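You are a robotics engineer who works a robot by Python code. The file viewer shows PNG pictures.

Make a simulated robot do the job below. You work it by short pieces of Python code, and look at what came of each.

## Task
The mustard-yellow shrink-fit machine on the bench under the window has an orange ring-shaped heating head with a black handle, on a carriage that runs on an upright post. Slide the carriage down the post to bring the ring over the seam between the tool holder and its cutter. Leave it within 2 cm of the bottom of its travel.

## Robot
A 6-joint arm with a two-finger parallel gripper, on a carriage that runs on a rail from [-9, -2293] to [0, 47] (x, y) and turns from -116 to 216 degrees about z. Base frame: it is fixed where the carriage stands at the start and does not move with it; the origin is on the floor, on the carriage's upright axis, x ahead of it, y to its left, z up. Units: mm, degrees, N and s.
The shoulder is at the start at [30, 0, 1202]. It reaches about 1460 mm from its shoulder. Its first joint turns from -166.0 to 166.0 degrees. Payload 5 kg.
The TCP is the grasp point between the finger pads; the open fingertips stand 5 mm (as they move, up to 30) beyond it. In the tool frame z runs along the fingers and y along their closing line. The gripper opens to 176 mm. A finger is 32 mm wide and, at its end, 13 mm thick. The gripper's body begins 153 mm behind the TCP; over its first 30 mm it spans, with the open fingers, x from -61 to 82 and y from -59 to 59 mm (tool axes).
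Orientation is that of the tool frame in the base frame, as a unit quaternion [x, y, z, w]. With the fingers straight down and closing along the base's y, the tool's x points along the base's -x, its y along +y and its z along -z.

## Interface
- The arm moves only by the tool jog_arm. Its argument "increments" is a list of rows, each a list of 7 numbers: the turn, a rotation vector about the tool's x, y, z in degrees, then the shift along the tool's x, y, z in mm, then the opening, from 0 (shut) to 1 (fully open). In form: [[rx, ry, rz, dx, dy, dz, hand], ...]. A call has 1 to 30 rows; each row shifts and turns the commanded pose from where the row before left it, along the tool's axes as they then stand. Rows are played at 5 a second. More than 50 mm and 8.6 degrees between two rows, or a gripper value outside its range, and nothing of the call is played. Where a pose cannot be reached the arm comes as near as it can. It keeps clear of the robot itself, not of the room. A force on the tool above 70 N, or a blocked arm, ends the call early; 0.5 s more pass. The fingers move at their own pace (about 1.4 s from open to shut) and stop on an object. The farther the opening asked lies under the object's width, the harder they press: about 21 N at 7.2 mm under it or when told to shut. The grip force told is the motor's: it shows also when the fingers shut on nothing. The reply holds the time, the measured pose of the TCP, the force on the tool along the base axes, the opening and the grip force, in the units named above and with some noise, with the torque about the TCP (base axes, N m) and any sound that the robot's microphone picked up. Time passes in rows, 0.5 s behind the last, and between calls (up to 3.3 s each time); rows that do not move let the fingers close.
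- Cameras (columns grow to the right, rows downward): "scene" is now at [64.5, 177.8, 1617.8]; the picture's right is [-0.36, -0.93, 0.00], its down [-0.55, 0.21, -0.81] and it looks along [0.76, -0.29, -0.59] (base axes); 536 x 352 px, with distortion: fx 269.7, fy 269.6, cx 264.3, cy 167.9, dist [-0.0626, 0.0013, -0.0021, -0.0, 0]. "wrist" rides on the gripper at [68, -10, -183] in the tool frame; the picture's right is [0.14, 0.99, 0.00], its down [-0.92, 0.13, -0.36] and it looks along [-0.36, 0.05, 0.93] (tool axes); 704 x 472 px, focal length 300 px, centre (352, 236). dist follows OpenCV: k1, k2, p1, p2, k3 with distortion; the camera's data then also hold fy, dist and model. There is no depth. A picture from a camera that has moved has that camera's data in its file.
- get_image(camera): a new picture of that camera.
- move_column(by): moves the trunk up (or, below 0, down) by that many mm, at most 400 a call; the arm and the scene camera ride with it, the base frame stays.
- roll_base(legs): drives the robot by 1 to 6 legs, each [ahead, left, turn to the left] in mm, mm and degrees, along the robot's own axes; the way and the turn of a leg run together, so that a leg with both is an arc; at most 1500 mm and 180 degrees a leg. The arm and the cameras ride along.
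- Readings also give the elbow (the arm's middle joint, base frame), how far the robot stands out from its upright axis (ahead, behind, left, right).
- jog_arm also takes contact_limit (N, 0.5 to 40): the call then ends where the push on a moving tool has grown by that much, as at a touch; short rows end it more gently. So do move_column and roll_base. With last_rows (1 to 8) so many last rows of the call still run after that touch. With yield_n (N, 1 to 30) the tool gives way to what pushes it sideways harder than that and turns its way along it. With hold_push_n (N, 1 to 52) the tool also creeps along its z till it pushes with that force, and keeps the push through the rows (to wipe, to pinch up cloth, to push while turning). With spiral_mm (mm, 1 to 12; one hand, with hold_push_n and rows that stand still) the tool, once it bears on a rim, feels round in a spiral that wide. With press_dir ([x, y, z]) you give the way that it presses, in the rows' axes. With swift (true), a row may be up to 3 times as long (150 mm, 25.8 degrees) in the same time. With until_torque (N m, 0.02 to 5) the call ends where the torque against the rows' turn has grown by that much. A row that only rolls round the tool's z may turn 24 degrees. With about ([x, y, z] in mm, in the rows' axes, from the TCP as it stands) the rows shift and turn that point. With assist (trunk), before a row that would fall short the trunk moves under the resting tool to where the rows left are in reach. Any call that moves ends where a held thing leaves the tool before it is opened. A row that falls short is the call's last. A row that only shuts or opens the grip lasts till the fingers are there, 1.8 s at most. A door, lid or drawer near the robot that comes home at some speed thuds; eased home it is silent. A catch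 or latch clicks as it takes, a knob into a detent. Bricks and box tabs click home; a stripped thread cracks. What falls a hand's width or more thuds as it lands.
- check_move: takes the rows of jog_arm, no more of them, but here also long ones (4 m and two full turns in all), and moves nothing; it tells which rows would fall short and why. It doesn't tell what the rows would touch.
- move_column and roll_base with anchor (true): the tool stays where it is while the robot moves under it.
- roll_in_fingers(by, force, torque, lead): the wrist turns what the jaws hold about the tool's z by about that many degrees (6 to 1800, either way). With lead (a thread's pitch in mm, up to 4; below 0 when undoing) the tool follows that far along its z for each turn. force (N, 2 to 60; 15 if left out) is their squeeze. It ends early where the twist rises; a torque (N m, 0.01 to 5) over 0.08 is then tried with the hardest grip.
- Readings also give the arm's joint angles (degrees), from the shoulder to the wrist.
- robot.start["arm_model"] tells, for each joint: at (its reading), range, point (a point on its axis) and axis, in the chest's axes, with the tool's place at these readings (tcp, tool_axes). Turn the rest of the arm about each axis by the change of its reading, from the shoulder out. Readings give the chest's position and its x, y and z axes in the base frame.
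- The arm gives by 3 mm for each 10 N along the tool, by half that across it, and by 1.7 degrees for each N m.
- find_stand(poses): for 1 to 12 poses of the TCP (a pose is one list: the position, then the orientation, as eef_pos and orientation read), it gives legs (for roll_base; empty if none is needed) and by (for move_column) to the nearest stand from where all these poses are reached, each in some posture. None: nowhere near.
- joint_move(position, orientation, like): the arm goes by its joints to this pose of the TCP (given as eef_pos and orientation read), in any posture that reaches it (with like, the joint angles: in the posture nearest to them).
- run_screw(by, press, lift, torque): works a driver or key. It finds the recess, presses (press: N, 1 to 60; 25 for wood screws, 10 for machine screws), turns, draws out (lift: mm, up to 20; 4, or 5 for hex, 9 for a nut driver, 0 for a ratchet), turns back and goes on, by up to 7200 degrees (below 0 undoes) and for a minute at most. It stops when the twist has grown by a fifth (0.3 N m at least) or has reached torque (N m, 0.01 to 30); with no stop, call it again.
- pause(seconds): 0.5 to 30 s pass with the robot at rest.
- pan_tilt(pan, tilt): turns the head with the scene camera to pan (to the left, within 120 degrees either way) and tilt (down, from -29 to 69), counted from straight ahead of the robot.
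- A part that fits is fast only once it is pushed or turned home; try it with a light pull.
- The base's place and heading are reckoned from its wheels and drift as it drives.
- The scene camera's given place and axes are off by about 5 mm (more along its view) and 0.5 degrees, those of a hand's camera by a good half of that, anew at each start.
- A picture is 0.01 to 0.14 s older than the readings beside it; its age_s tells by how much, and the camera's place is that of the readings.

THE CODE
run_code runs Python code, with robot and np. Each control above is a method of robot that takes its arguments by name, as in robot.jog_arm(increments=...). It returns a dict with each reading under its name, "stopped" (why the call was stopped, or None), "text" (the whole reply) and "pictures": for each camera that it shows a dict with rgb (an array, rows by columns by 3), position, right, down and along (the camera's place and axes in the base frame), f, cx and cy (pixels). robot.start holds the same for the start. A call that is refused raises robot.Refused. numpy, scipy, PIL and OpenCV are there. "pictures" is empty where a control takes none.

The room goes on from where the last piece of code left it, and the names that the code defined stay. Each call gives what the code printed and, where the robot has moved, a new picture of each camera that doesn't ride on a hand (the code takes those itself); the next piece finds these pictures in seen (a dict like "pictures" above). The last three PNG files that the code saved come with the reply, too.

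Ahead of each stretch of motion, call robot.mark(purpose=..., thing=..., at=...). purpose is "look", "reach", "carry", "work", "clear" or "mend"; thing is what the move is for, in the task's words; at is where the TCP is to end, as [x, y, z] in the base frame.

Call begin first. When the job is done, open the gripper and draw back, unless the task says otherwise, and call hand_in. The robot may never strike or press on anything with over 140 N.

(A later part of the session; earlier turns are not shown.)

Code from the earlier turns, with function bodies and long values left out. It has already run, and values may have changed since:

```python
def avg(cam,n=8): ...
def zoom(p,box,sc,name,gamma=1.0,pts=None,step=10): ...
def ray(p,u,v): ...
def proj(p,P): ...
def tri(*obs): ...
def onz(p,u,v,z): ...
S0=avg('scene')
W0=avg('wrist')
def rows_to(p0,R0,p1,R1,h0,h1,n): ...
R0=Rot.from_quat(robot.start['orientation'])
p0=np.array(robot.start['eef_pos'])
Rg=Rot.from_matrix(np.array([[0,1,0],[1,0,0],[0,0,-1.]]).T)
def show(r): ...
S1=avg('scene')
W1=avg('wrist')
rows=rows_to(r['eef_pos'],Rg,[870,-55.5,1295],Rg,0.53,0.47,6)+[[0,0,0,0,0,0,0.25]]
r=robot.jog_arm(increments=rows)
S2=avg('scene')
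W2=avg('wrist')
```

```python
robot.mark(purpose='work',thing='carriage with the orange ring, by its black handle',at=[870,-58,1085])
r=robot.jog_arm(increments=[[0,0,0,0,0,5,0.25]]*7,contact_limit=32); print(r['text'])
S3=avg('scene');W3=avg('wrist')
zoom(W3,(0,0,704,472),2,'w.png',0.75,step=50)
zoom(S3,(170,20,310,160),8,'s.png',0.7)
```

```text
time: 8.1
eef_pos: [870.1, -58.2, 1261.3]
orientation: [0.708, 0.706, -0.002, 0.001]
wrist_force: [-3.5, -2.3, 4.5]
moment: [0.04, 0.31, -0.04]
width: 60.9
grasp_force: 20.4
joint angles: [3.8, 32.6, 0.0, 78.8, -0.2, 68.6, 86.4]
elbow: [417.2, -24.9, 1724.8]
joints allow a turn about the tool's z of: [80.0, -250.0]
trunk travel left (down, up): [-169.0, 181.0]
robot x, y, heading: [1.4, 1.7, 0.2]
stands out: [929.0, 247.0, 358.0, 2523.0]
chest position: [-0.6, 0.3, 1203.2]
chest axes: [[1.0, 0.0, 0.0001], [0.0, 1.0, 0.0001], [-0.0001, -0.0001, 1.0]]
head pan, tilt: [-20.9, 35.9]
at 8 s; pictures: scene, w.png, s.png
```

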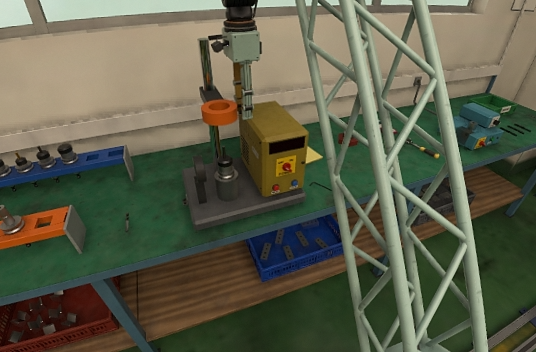

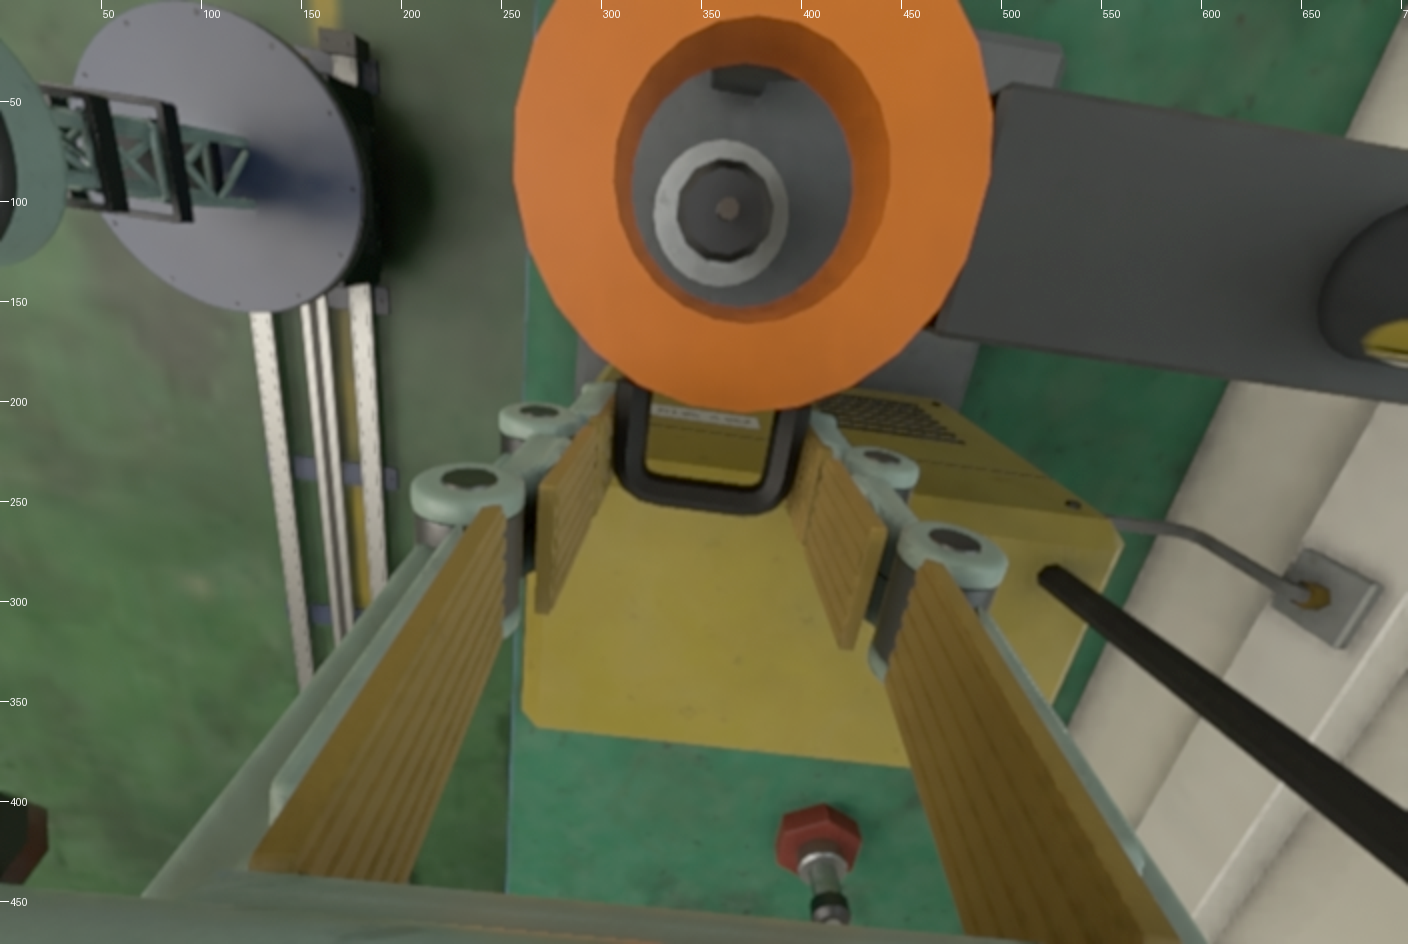

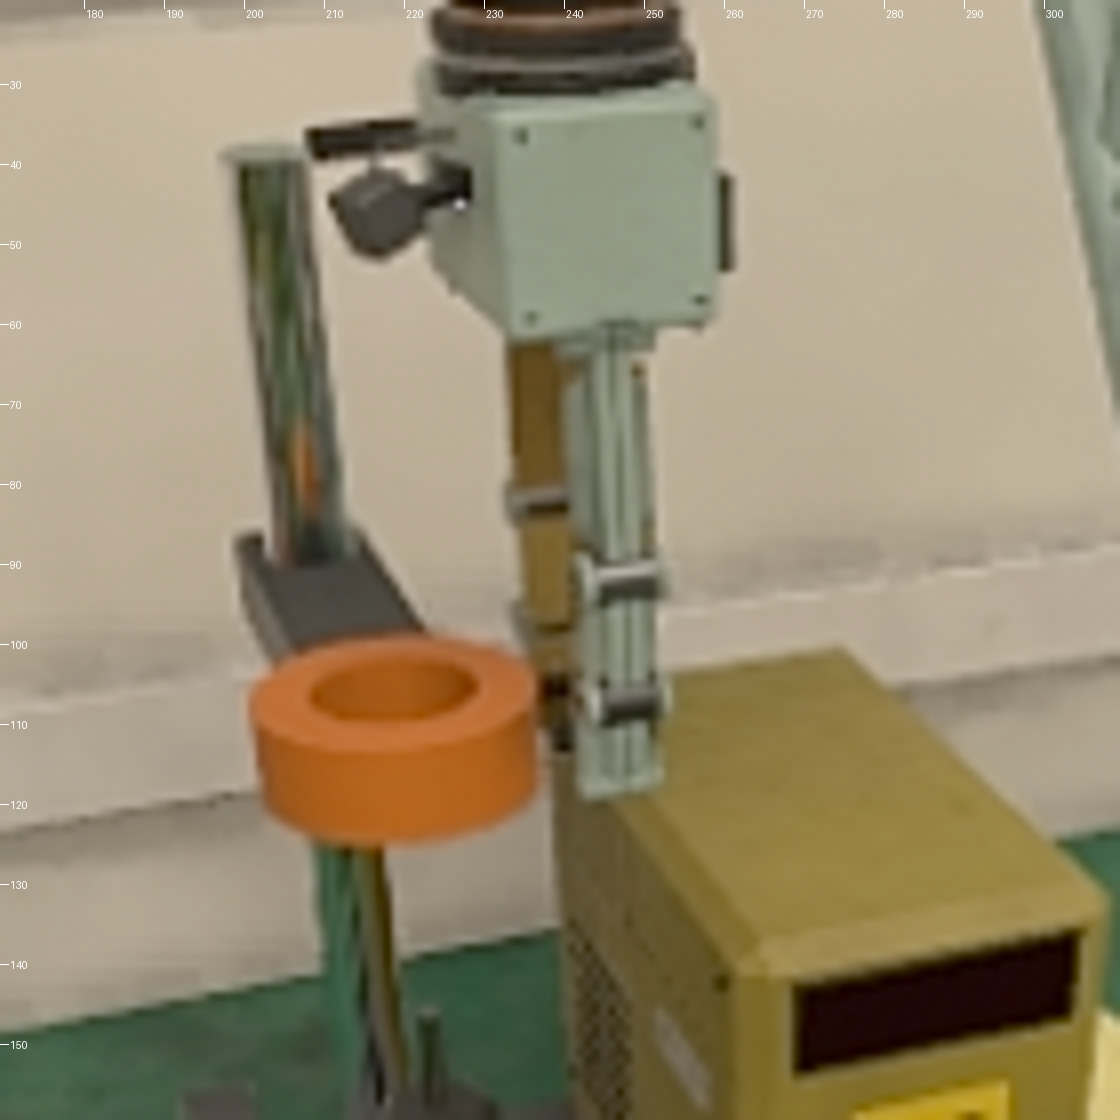

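```python
r=robot.jog_arm(increments=[[0,0,0,0,0,7,0.25]]*30,contact_limit=12); print(r['text'])
S4=avg('scene');W4=avg('wrist')
zoom(W4,(0,0,704,472),2,'w.png',0.75,step=50)
zoom(S4,(170,80,320,230),8,'s.png',0.7)
```

```text
time: 15.7
eef_pos: [870.6, -58.4, 1095.3]
orientation: [0.708, 0.706, -0.002, 0.001]
wrist_force: [-4.6, -2.1, 0.3]
moment: [-0.02, -0.45, 0.09]
width: 60.9
grasp_force: 20.6
joint angles: [3.9, 38.8, 0.0, 88.8, -0.2, 52.5, 86.5]
elbow: [470.4, -27.7, 1680.0]
joints allow a turn about the tool's z of: [80.0, -250.0]
trunk travel left (down, up): [-169.0, 181.0]
robot x, y, heading: [1.4, 1.7, 0.2]
stands out: [929.0, 247.0, 358.0, 2523.0]
chest position: [-0.7, 0.3, 1203.1]
chest axes: [[1.0, 0.0, 0.0002], [0.0, 1.0, 0.0001], [-0.0002, -0.0001, 1.0]]
head pan, tilt: [-20.9, 35.9]
stopped in row 26: the force on the tool changed by as much as was asked; the commanded pose now lies on the row's line, as far along as the tool got
at 16 s; pictures: scene, w.png, s.png
```

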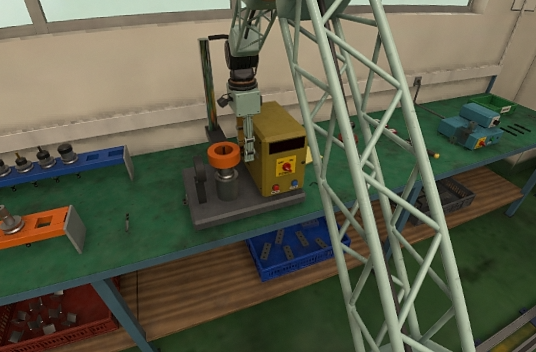

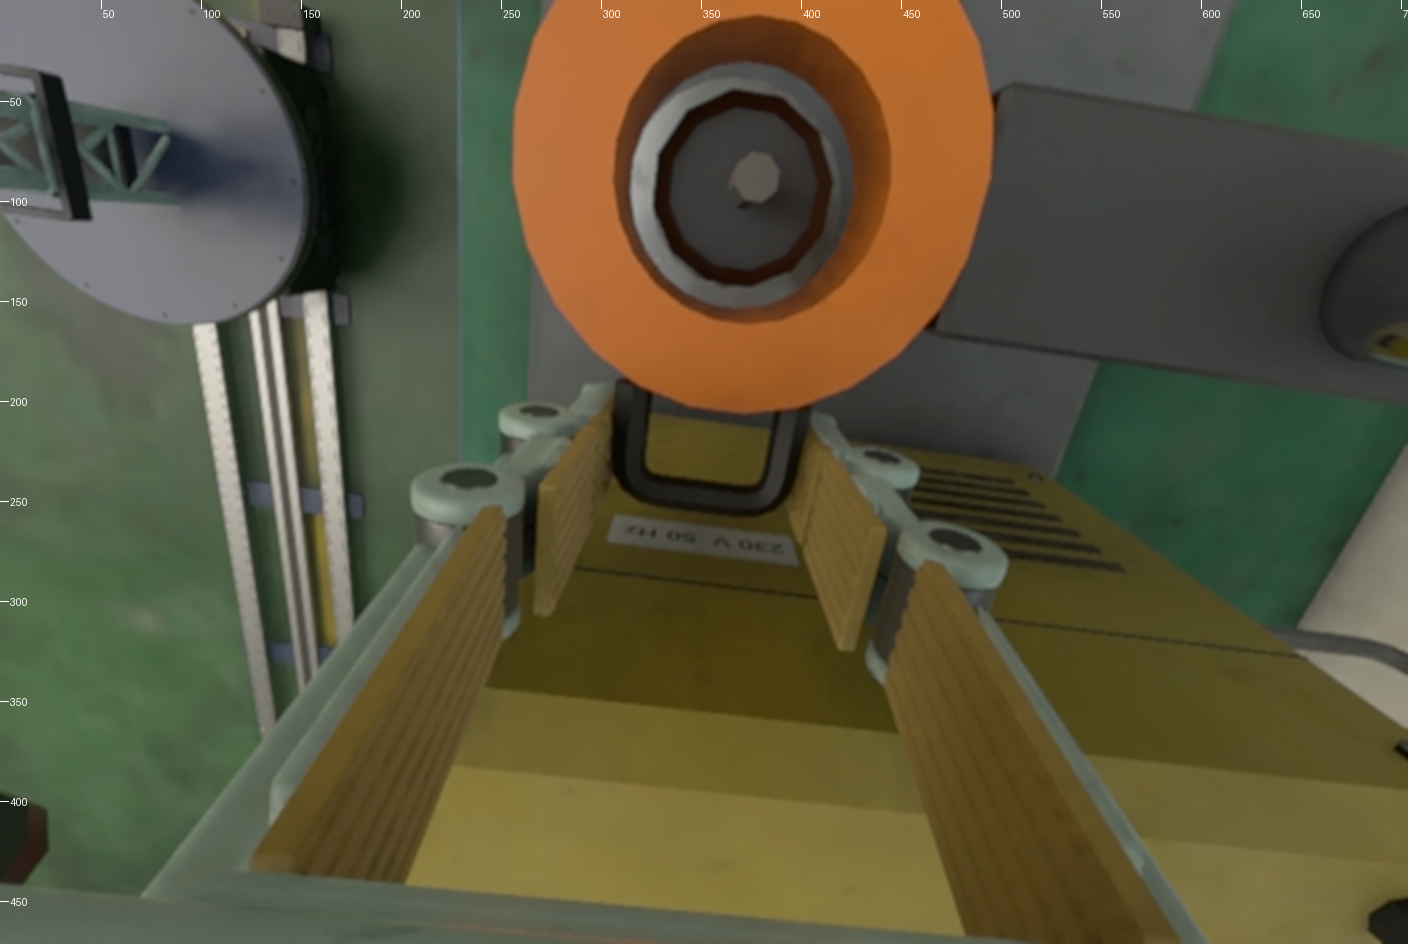

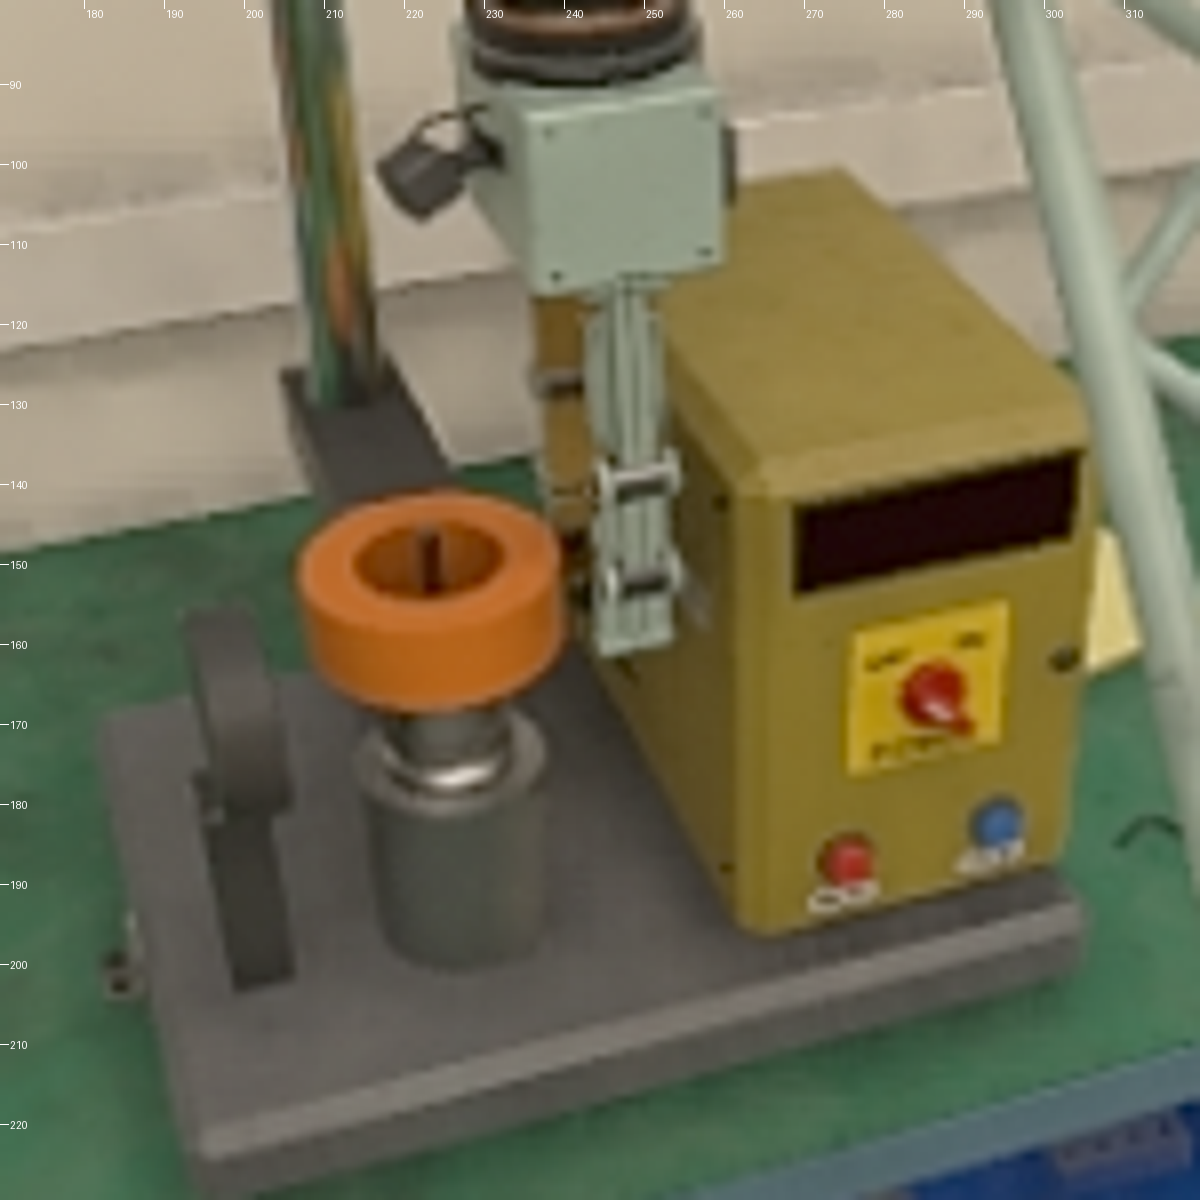

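```python
robot.mark(purpose='clear',thing='black handle of the heating head',at=[790,-58,1345])
n=12;t=np.linspace(0,1,n+1);sm=lambda x:x*x*(3-2*x)
z=250*sm(t); x=-80*sm(np.clip((t-.45)/.55,0,1))
rows=[[0,0,0,0,0,0,0.53]]+[[0,0,0,0,float(x[i+1]-x[i]),float(-(z[i+1]-z[i])),0.53] for i in range(n)]
r=robot.jog_arm(increments=rows); print(r['text'])
S5=avg('scene');W5=avg('wrist')
zoom(W5,(0,0,704,472),2,'w.png',0.75,step=50)
a=np.linspace(0,2*np.pi,24,endpoint=False)
C=np.stack([870+59*np.cos(a),25+59*np.sin(a),np.full(24,1111.)],1)
zoom(S5,(170,80,320,230),8,'s.png',0.7,pts=proj(S5,C))
def oc(p):
    q=p['rgb'][120:185,195:250].astype(float); m=(q[...,0]>1.55*q[...,1])&(q[...,0]>90); v,u=np.nonzero(m); return u.mean()+195,v.mean()+120,m.sum()
print(oc(S4),oc(S5))
```

```text
time: 19.6
eef_pos: [789.0, -55.3, 1344.5]
orientation: [0.708, 0.706, -0.001, 0.002]
wrist_force: [1.1, 0.4, -0.1]
moment: [-0.01, -0.07, -0.01]
width: 93.7
grasp_force: 0.0
joint angles: [4.1, 23.4, 0.0, 84.5, -0.2, 71.9, 86.2]
elbow: [329.5, -21.1, 1781.5]
joints allow a turn about the tool's z of: [80.0, -250.0]
trunk travel left (down, up): [-169.0, 181.0]
robot x, y, heading: [1.4, 1.7, 0.2]
stands out: [866.0, 247.0, 359.0, 2523.0]
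chest position: [-0.7, 0.4, 1203.2]
chest axes: [[1.0, 0.0, 0.0002], [0.0, 1.0, 0.0], [-0.0002, 0.0, 1.0]]
head pan, tilt: [-20.9, 35.9]
(np.float64(223.73219814241486), np.float64(155.11764705882354), np.int64(646)) (np.float64(223.6953242835596), np.float64(154.9894419306184), np.int64(663))
at 20 s; pictures: scene, w.png, s.png
```

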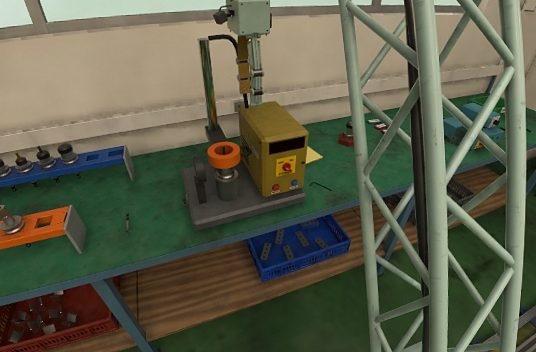

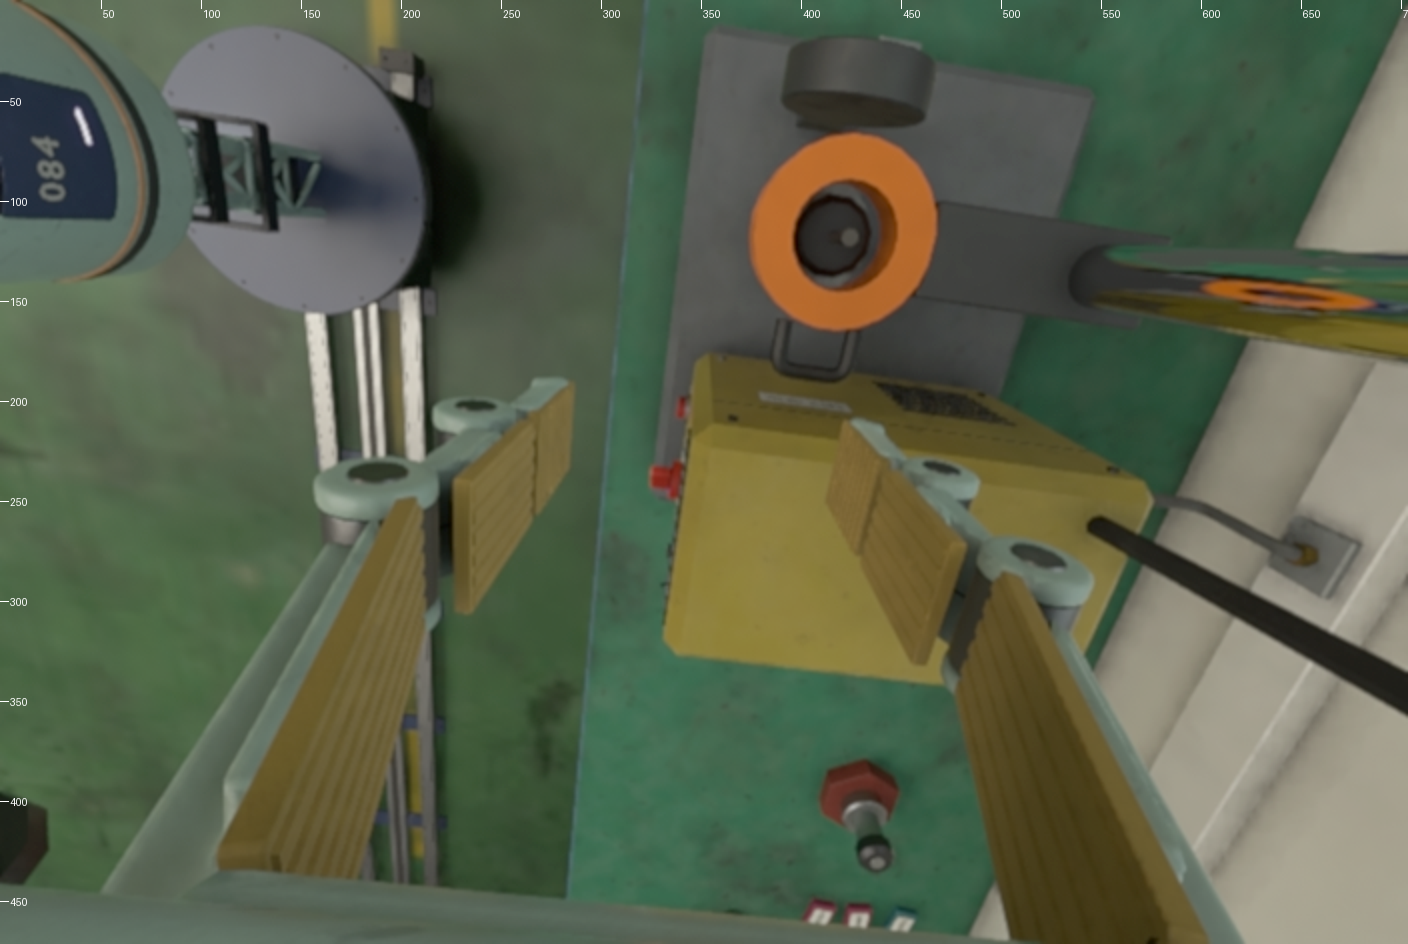

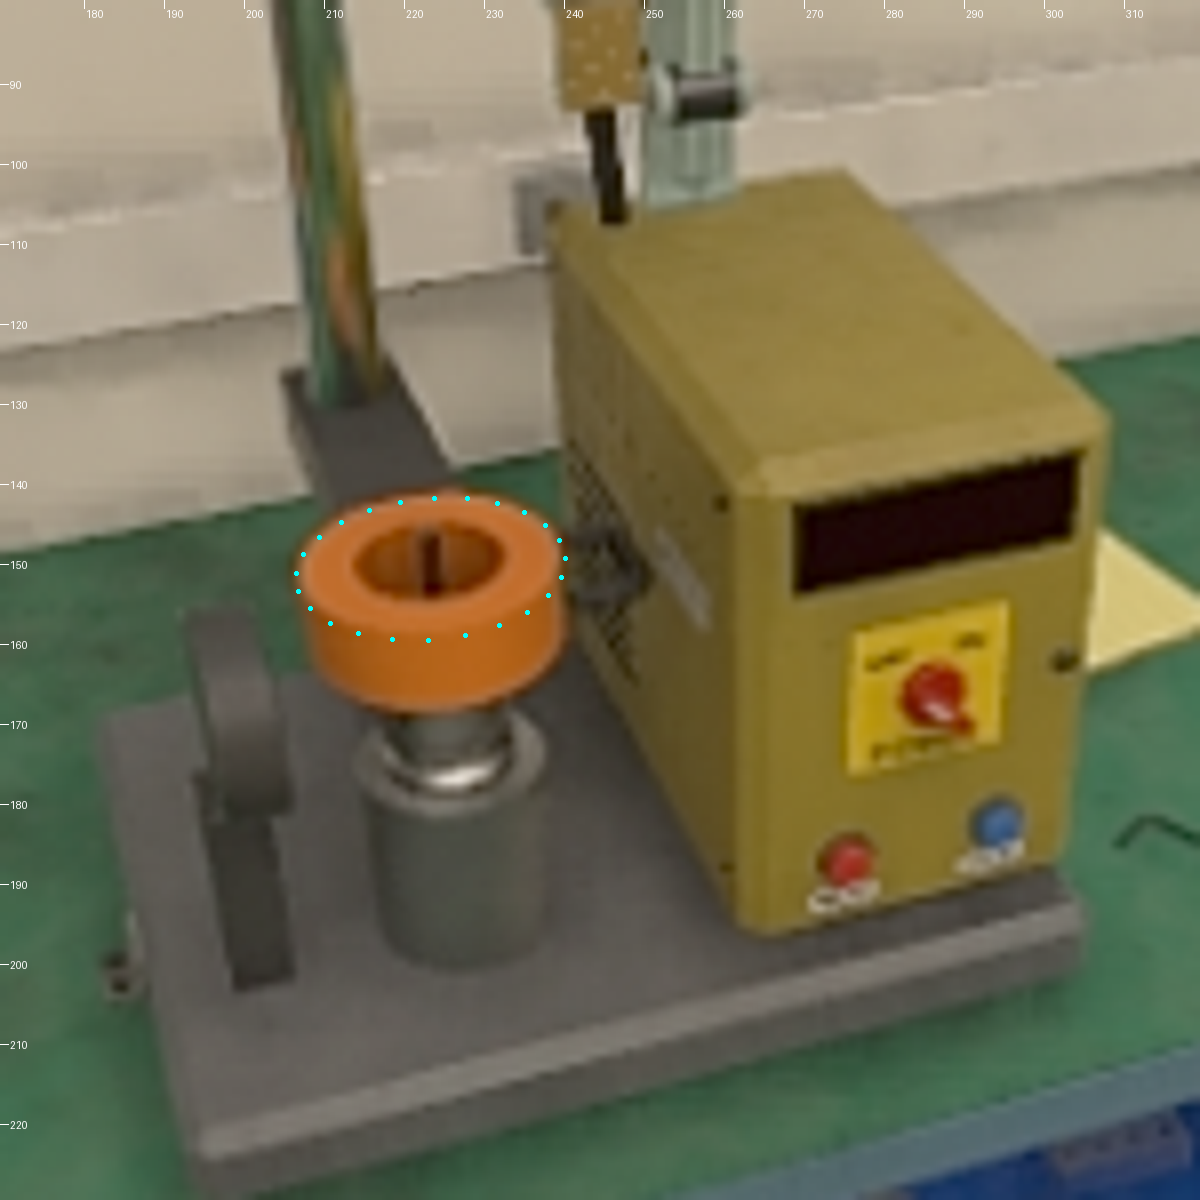

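Request:
hand_in()

```text
Handed in.
```

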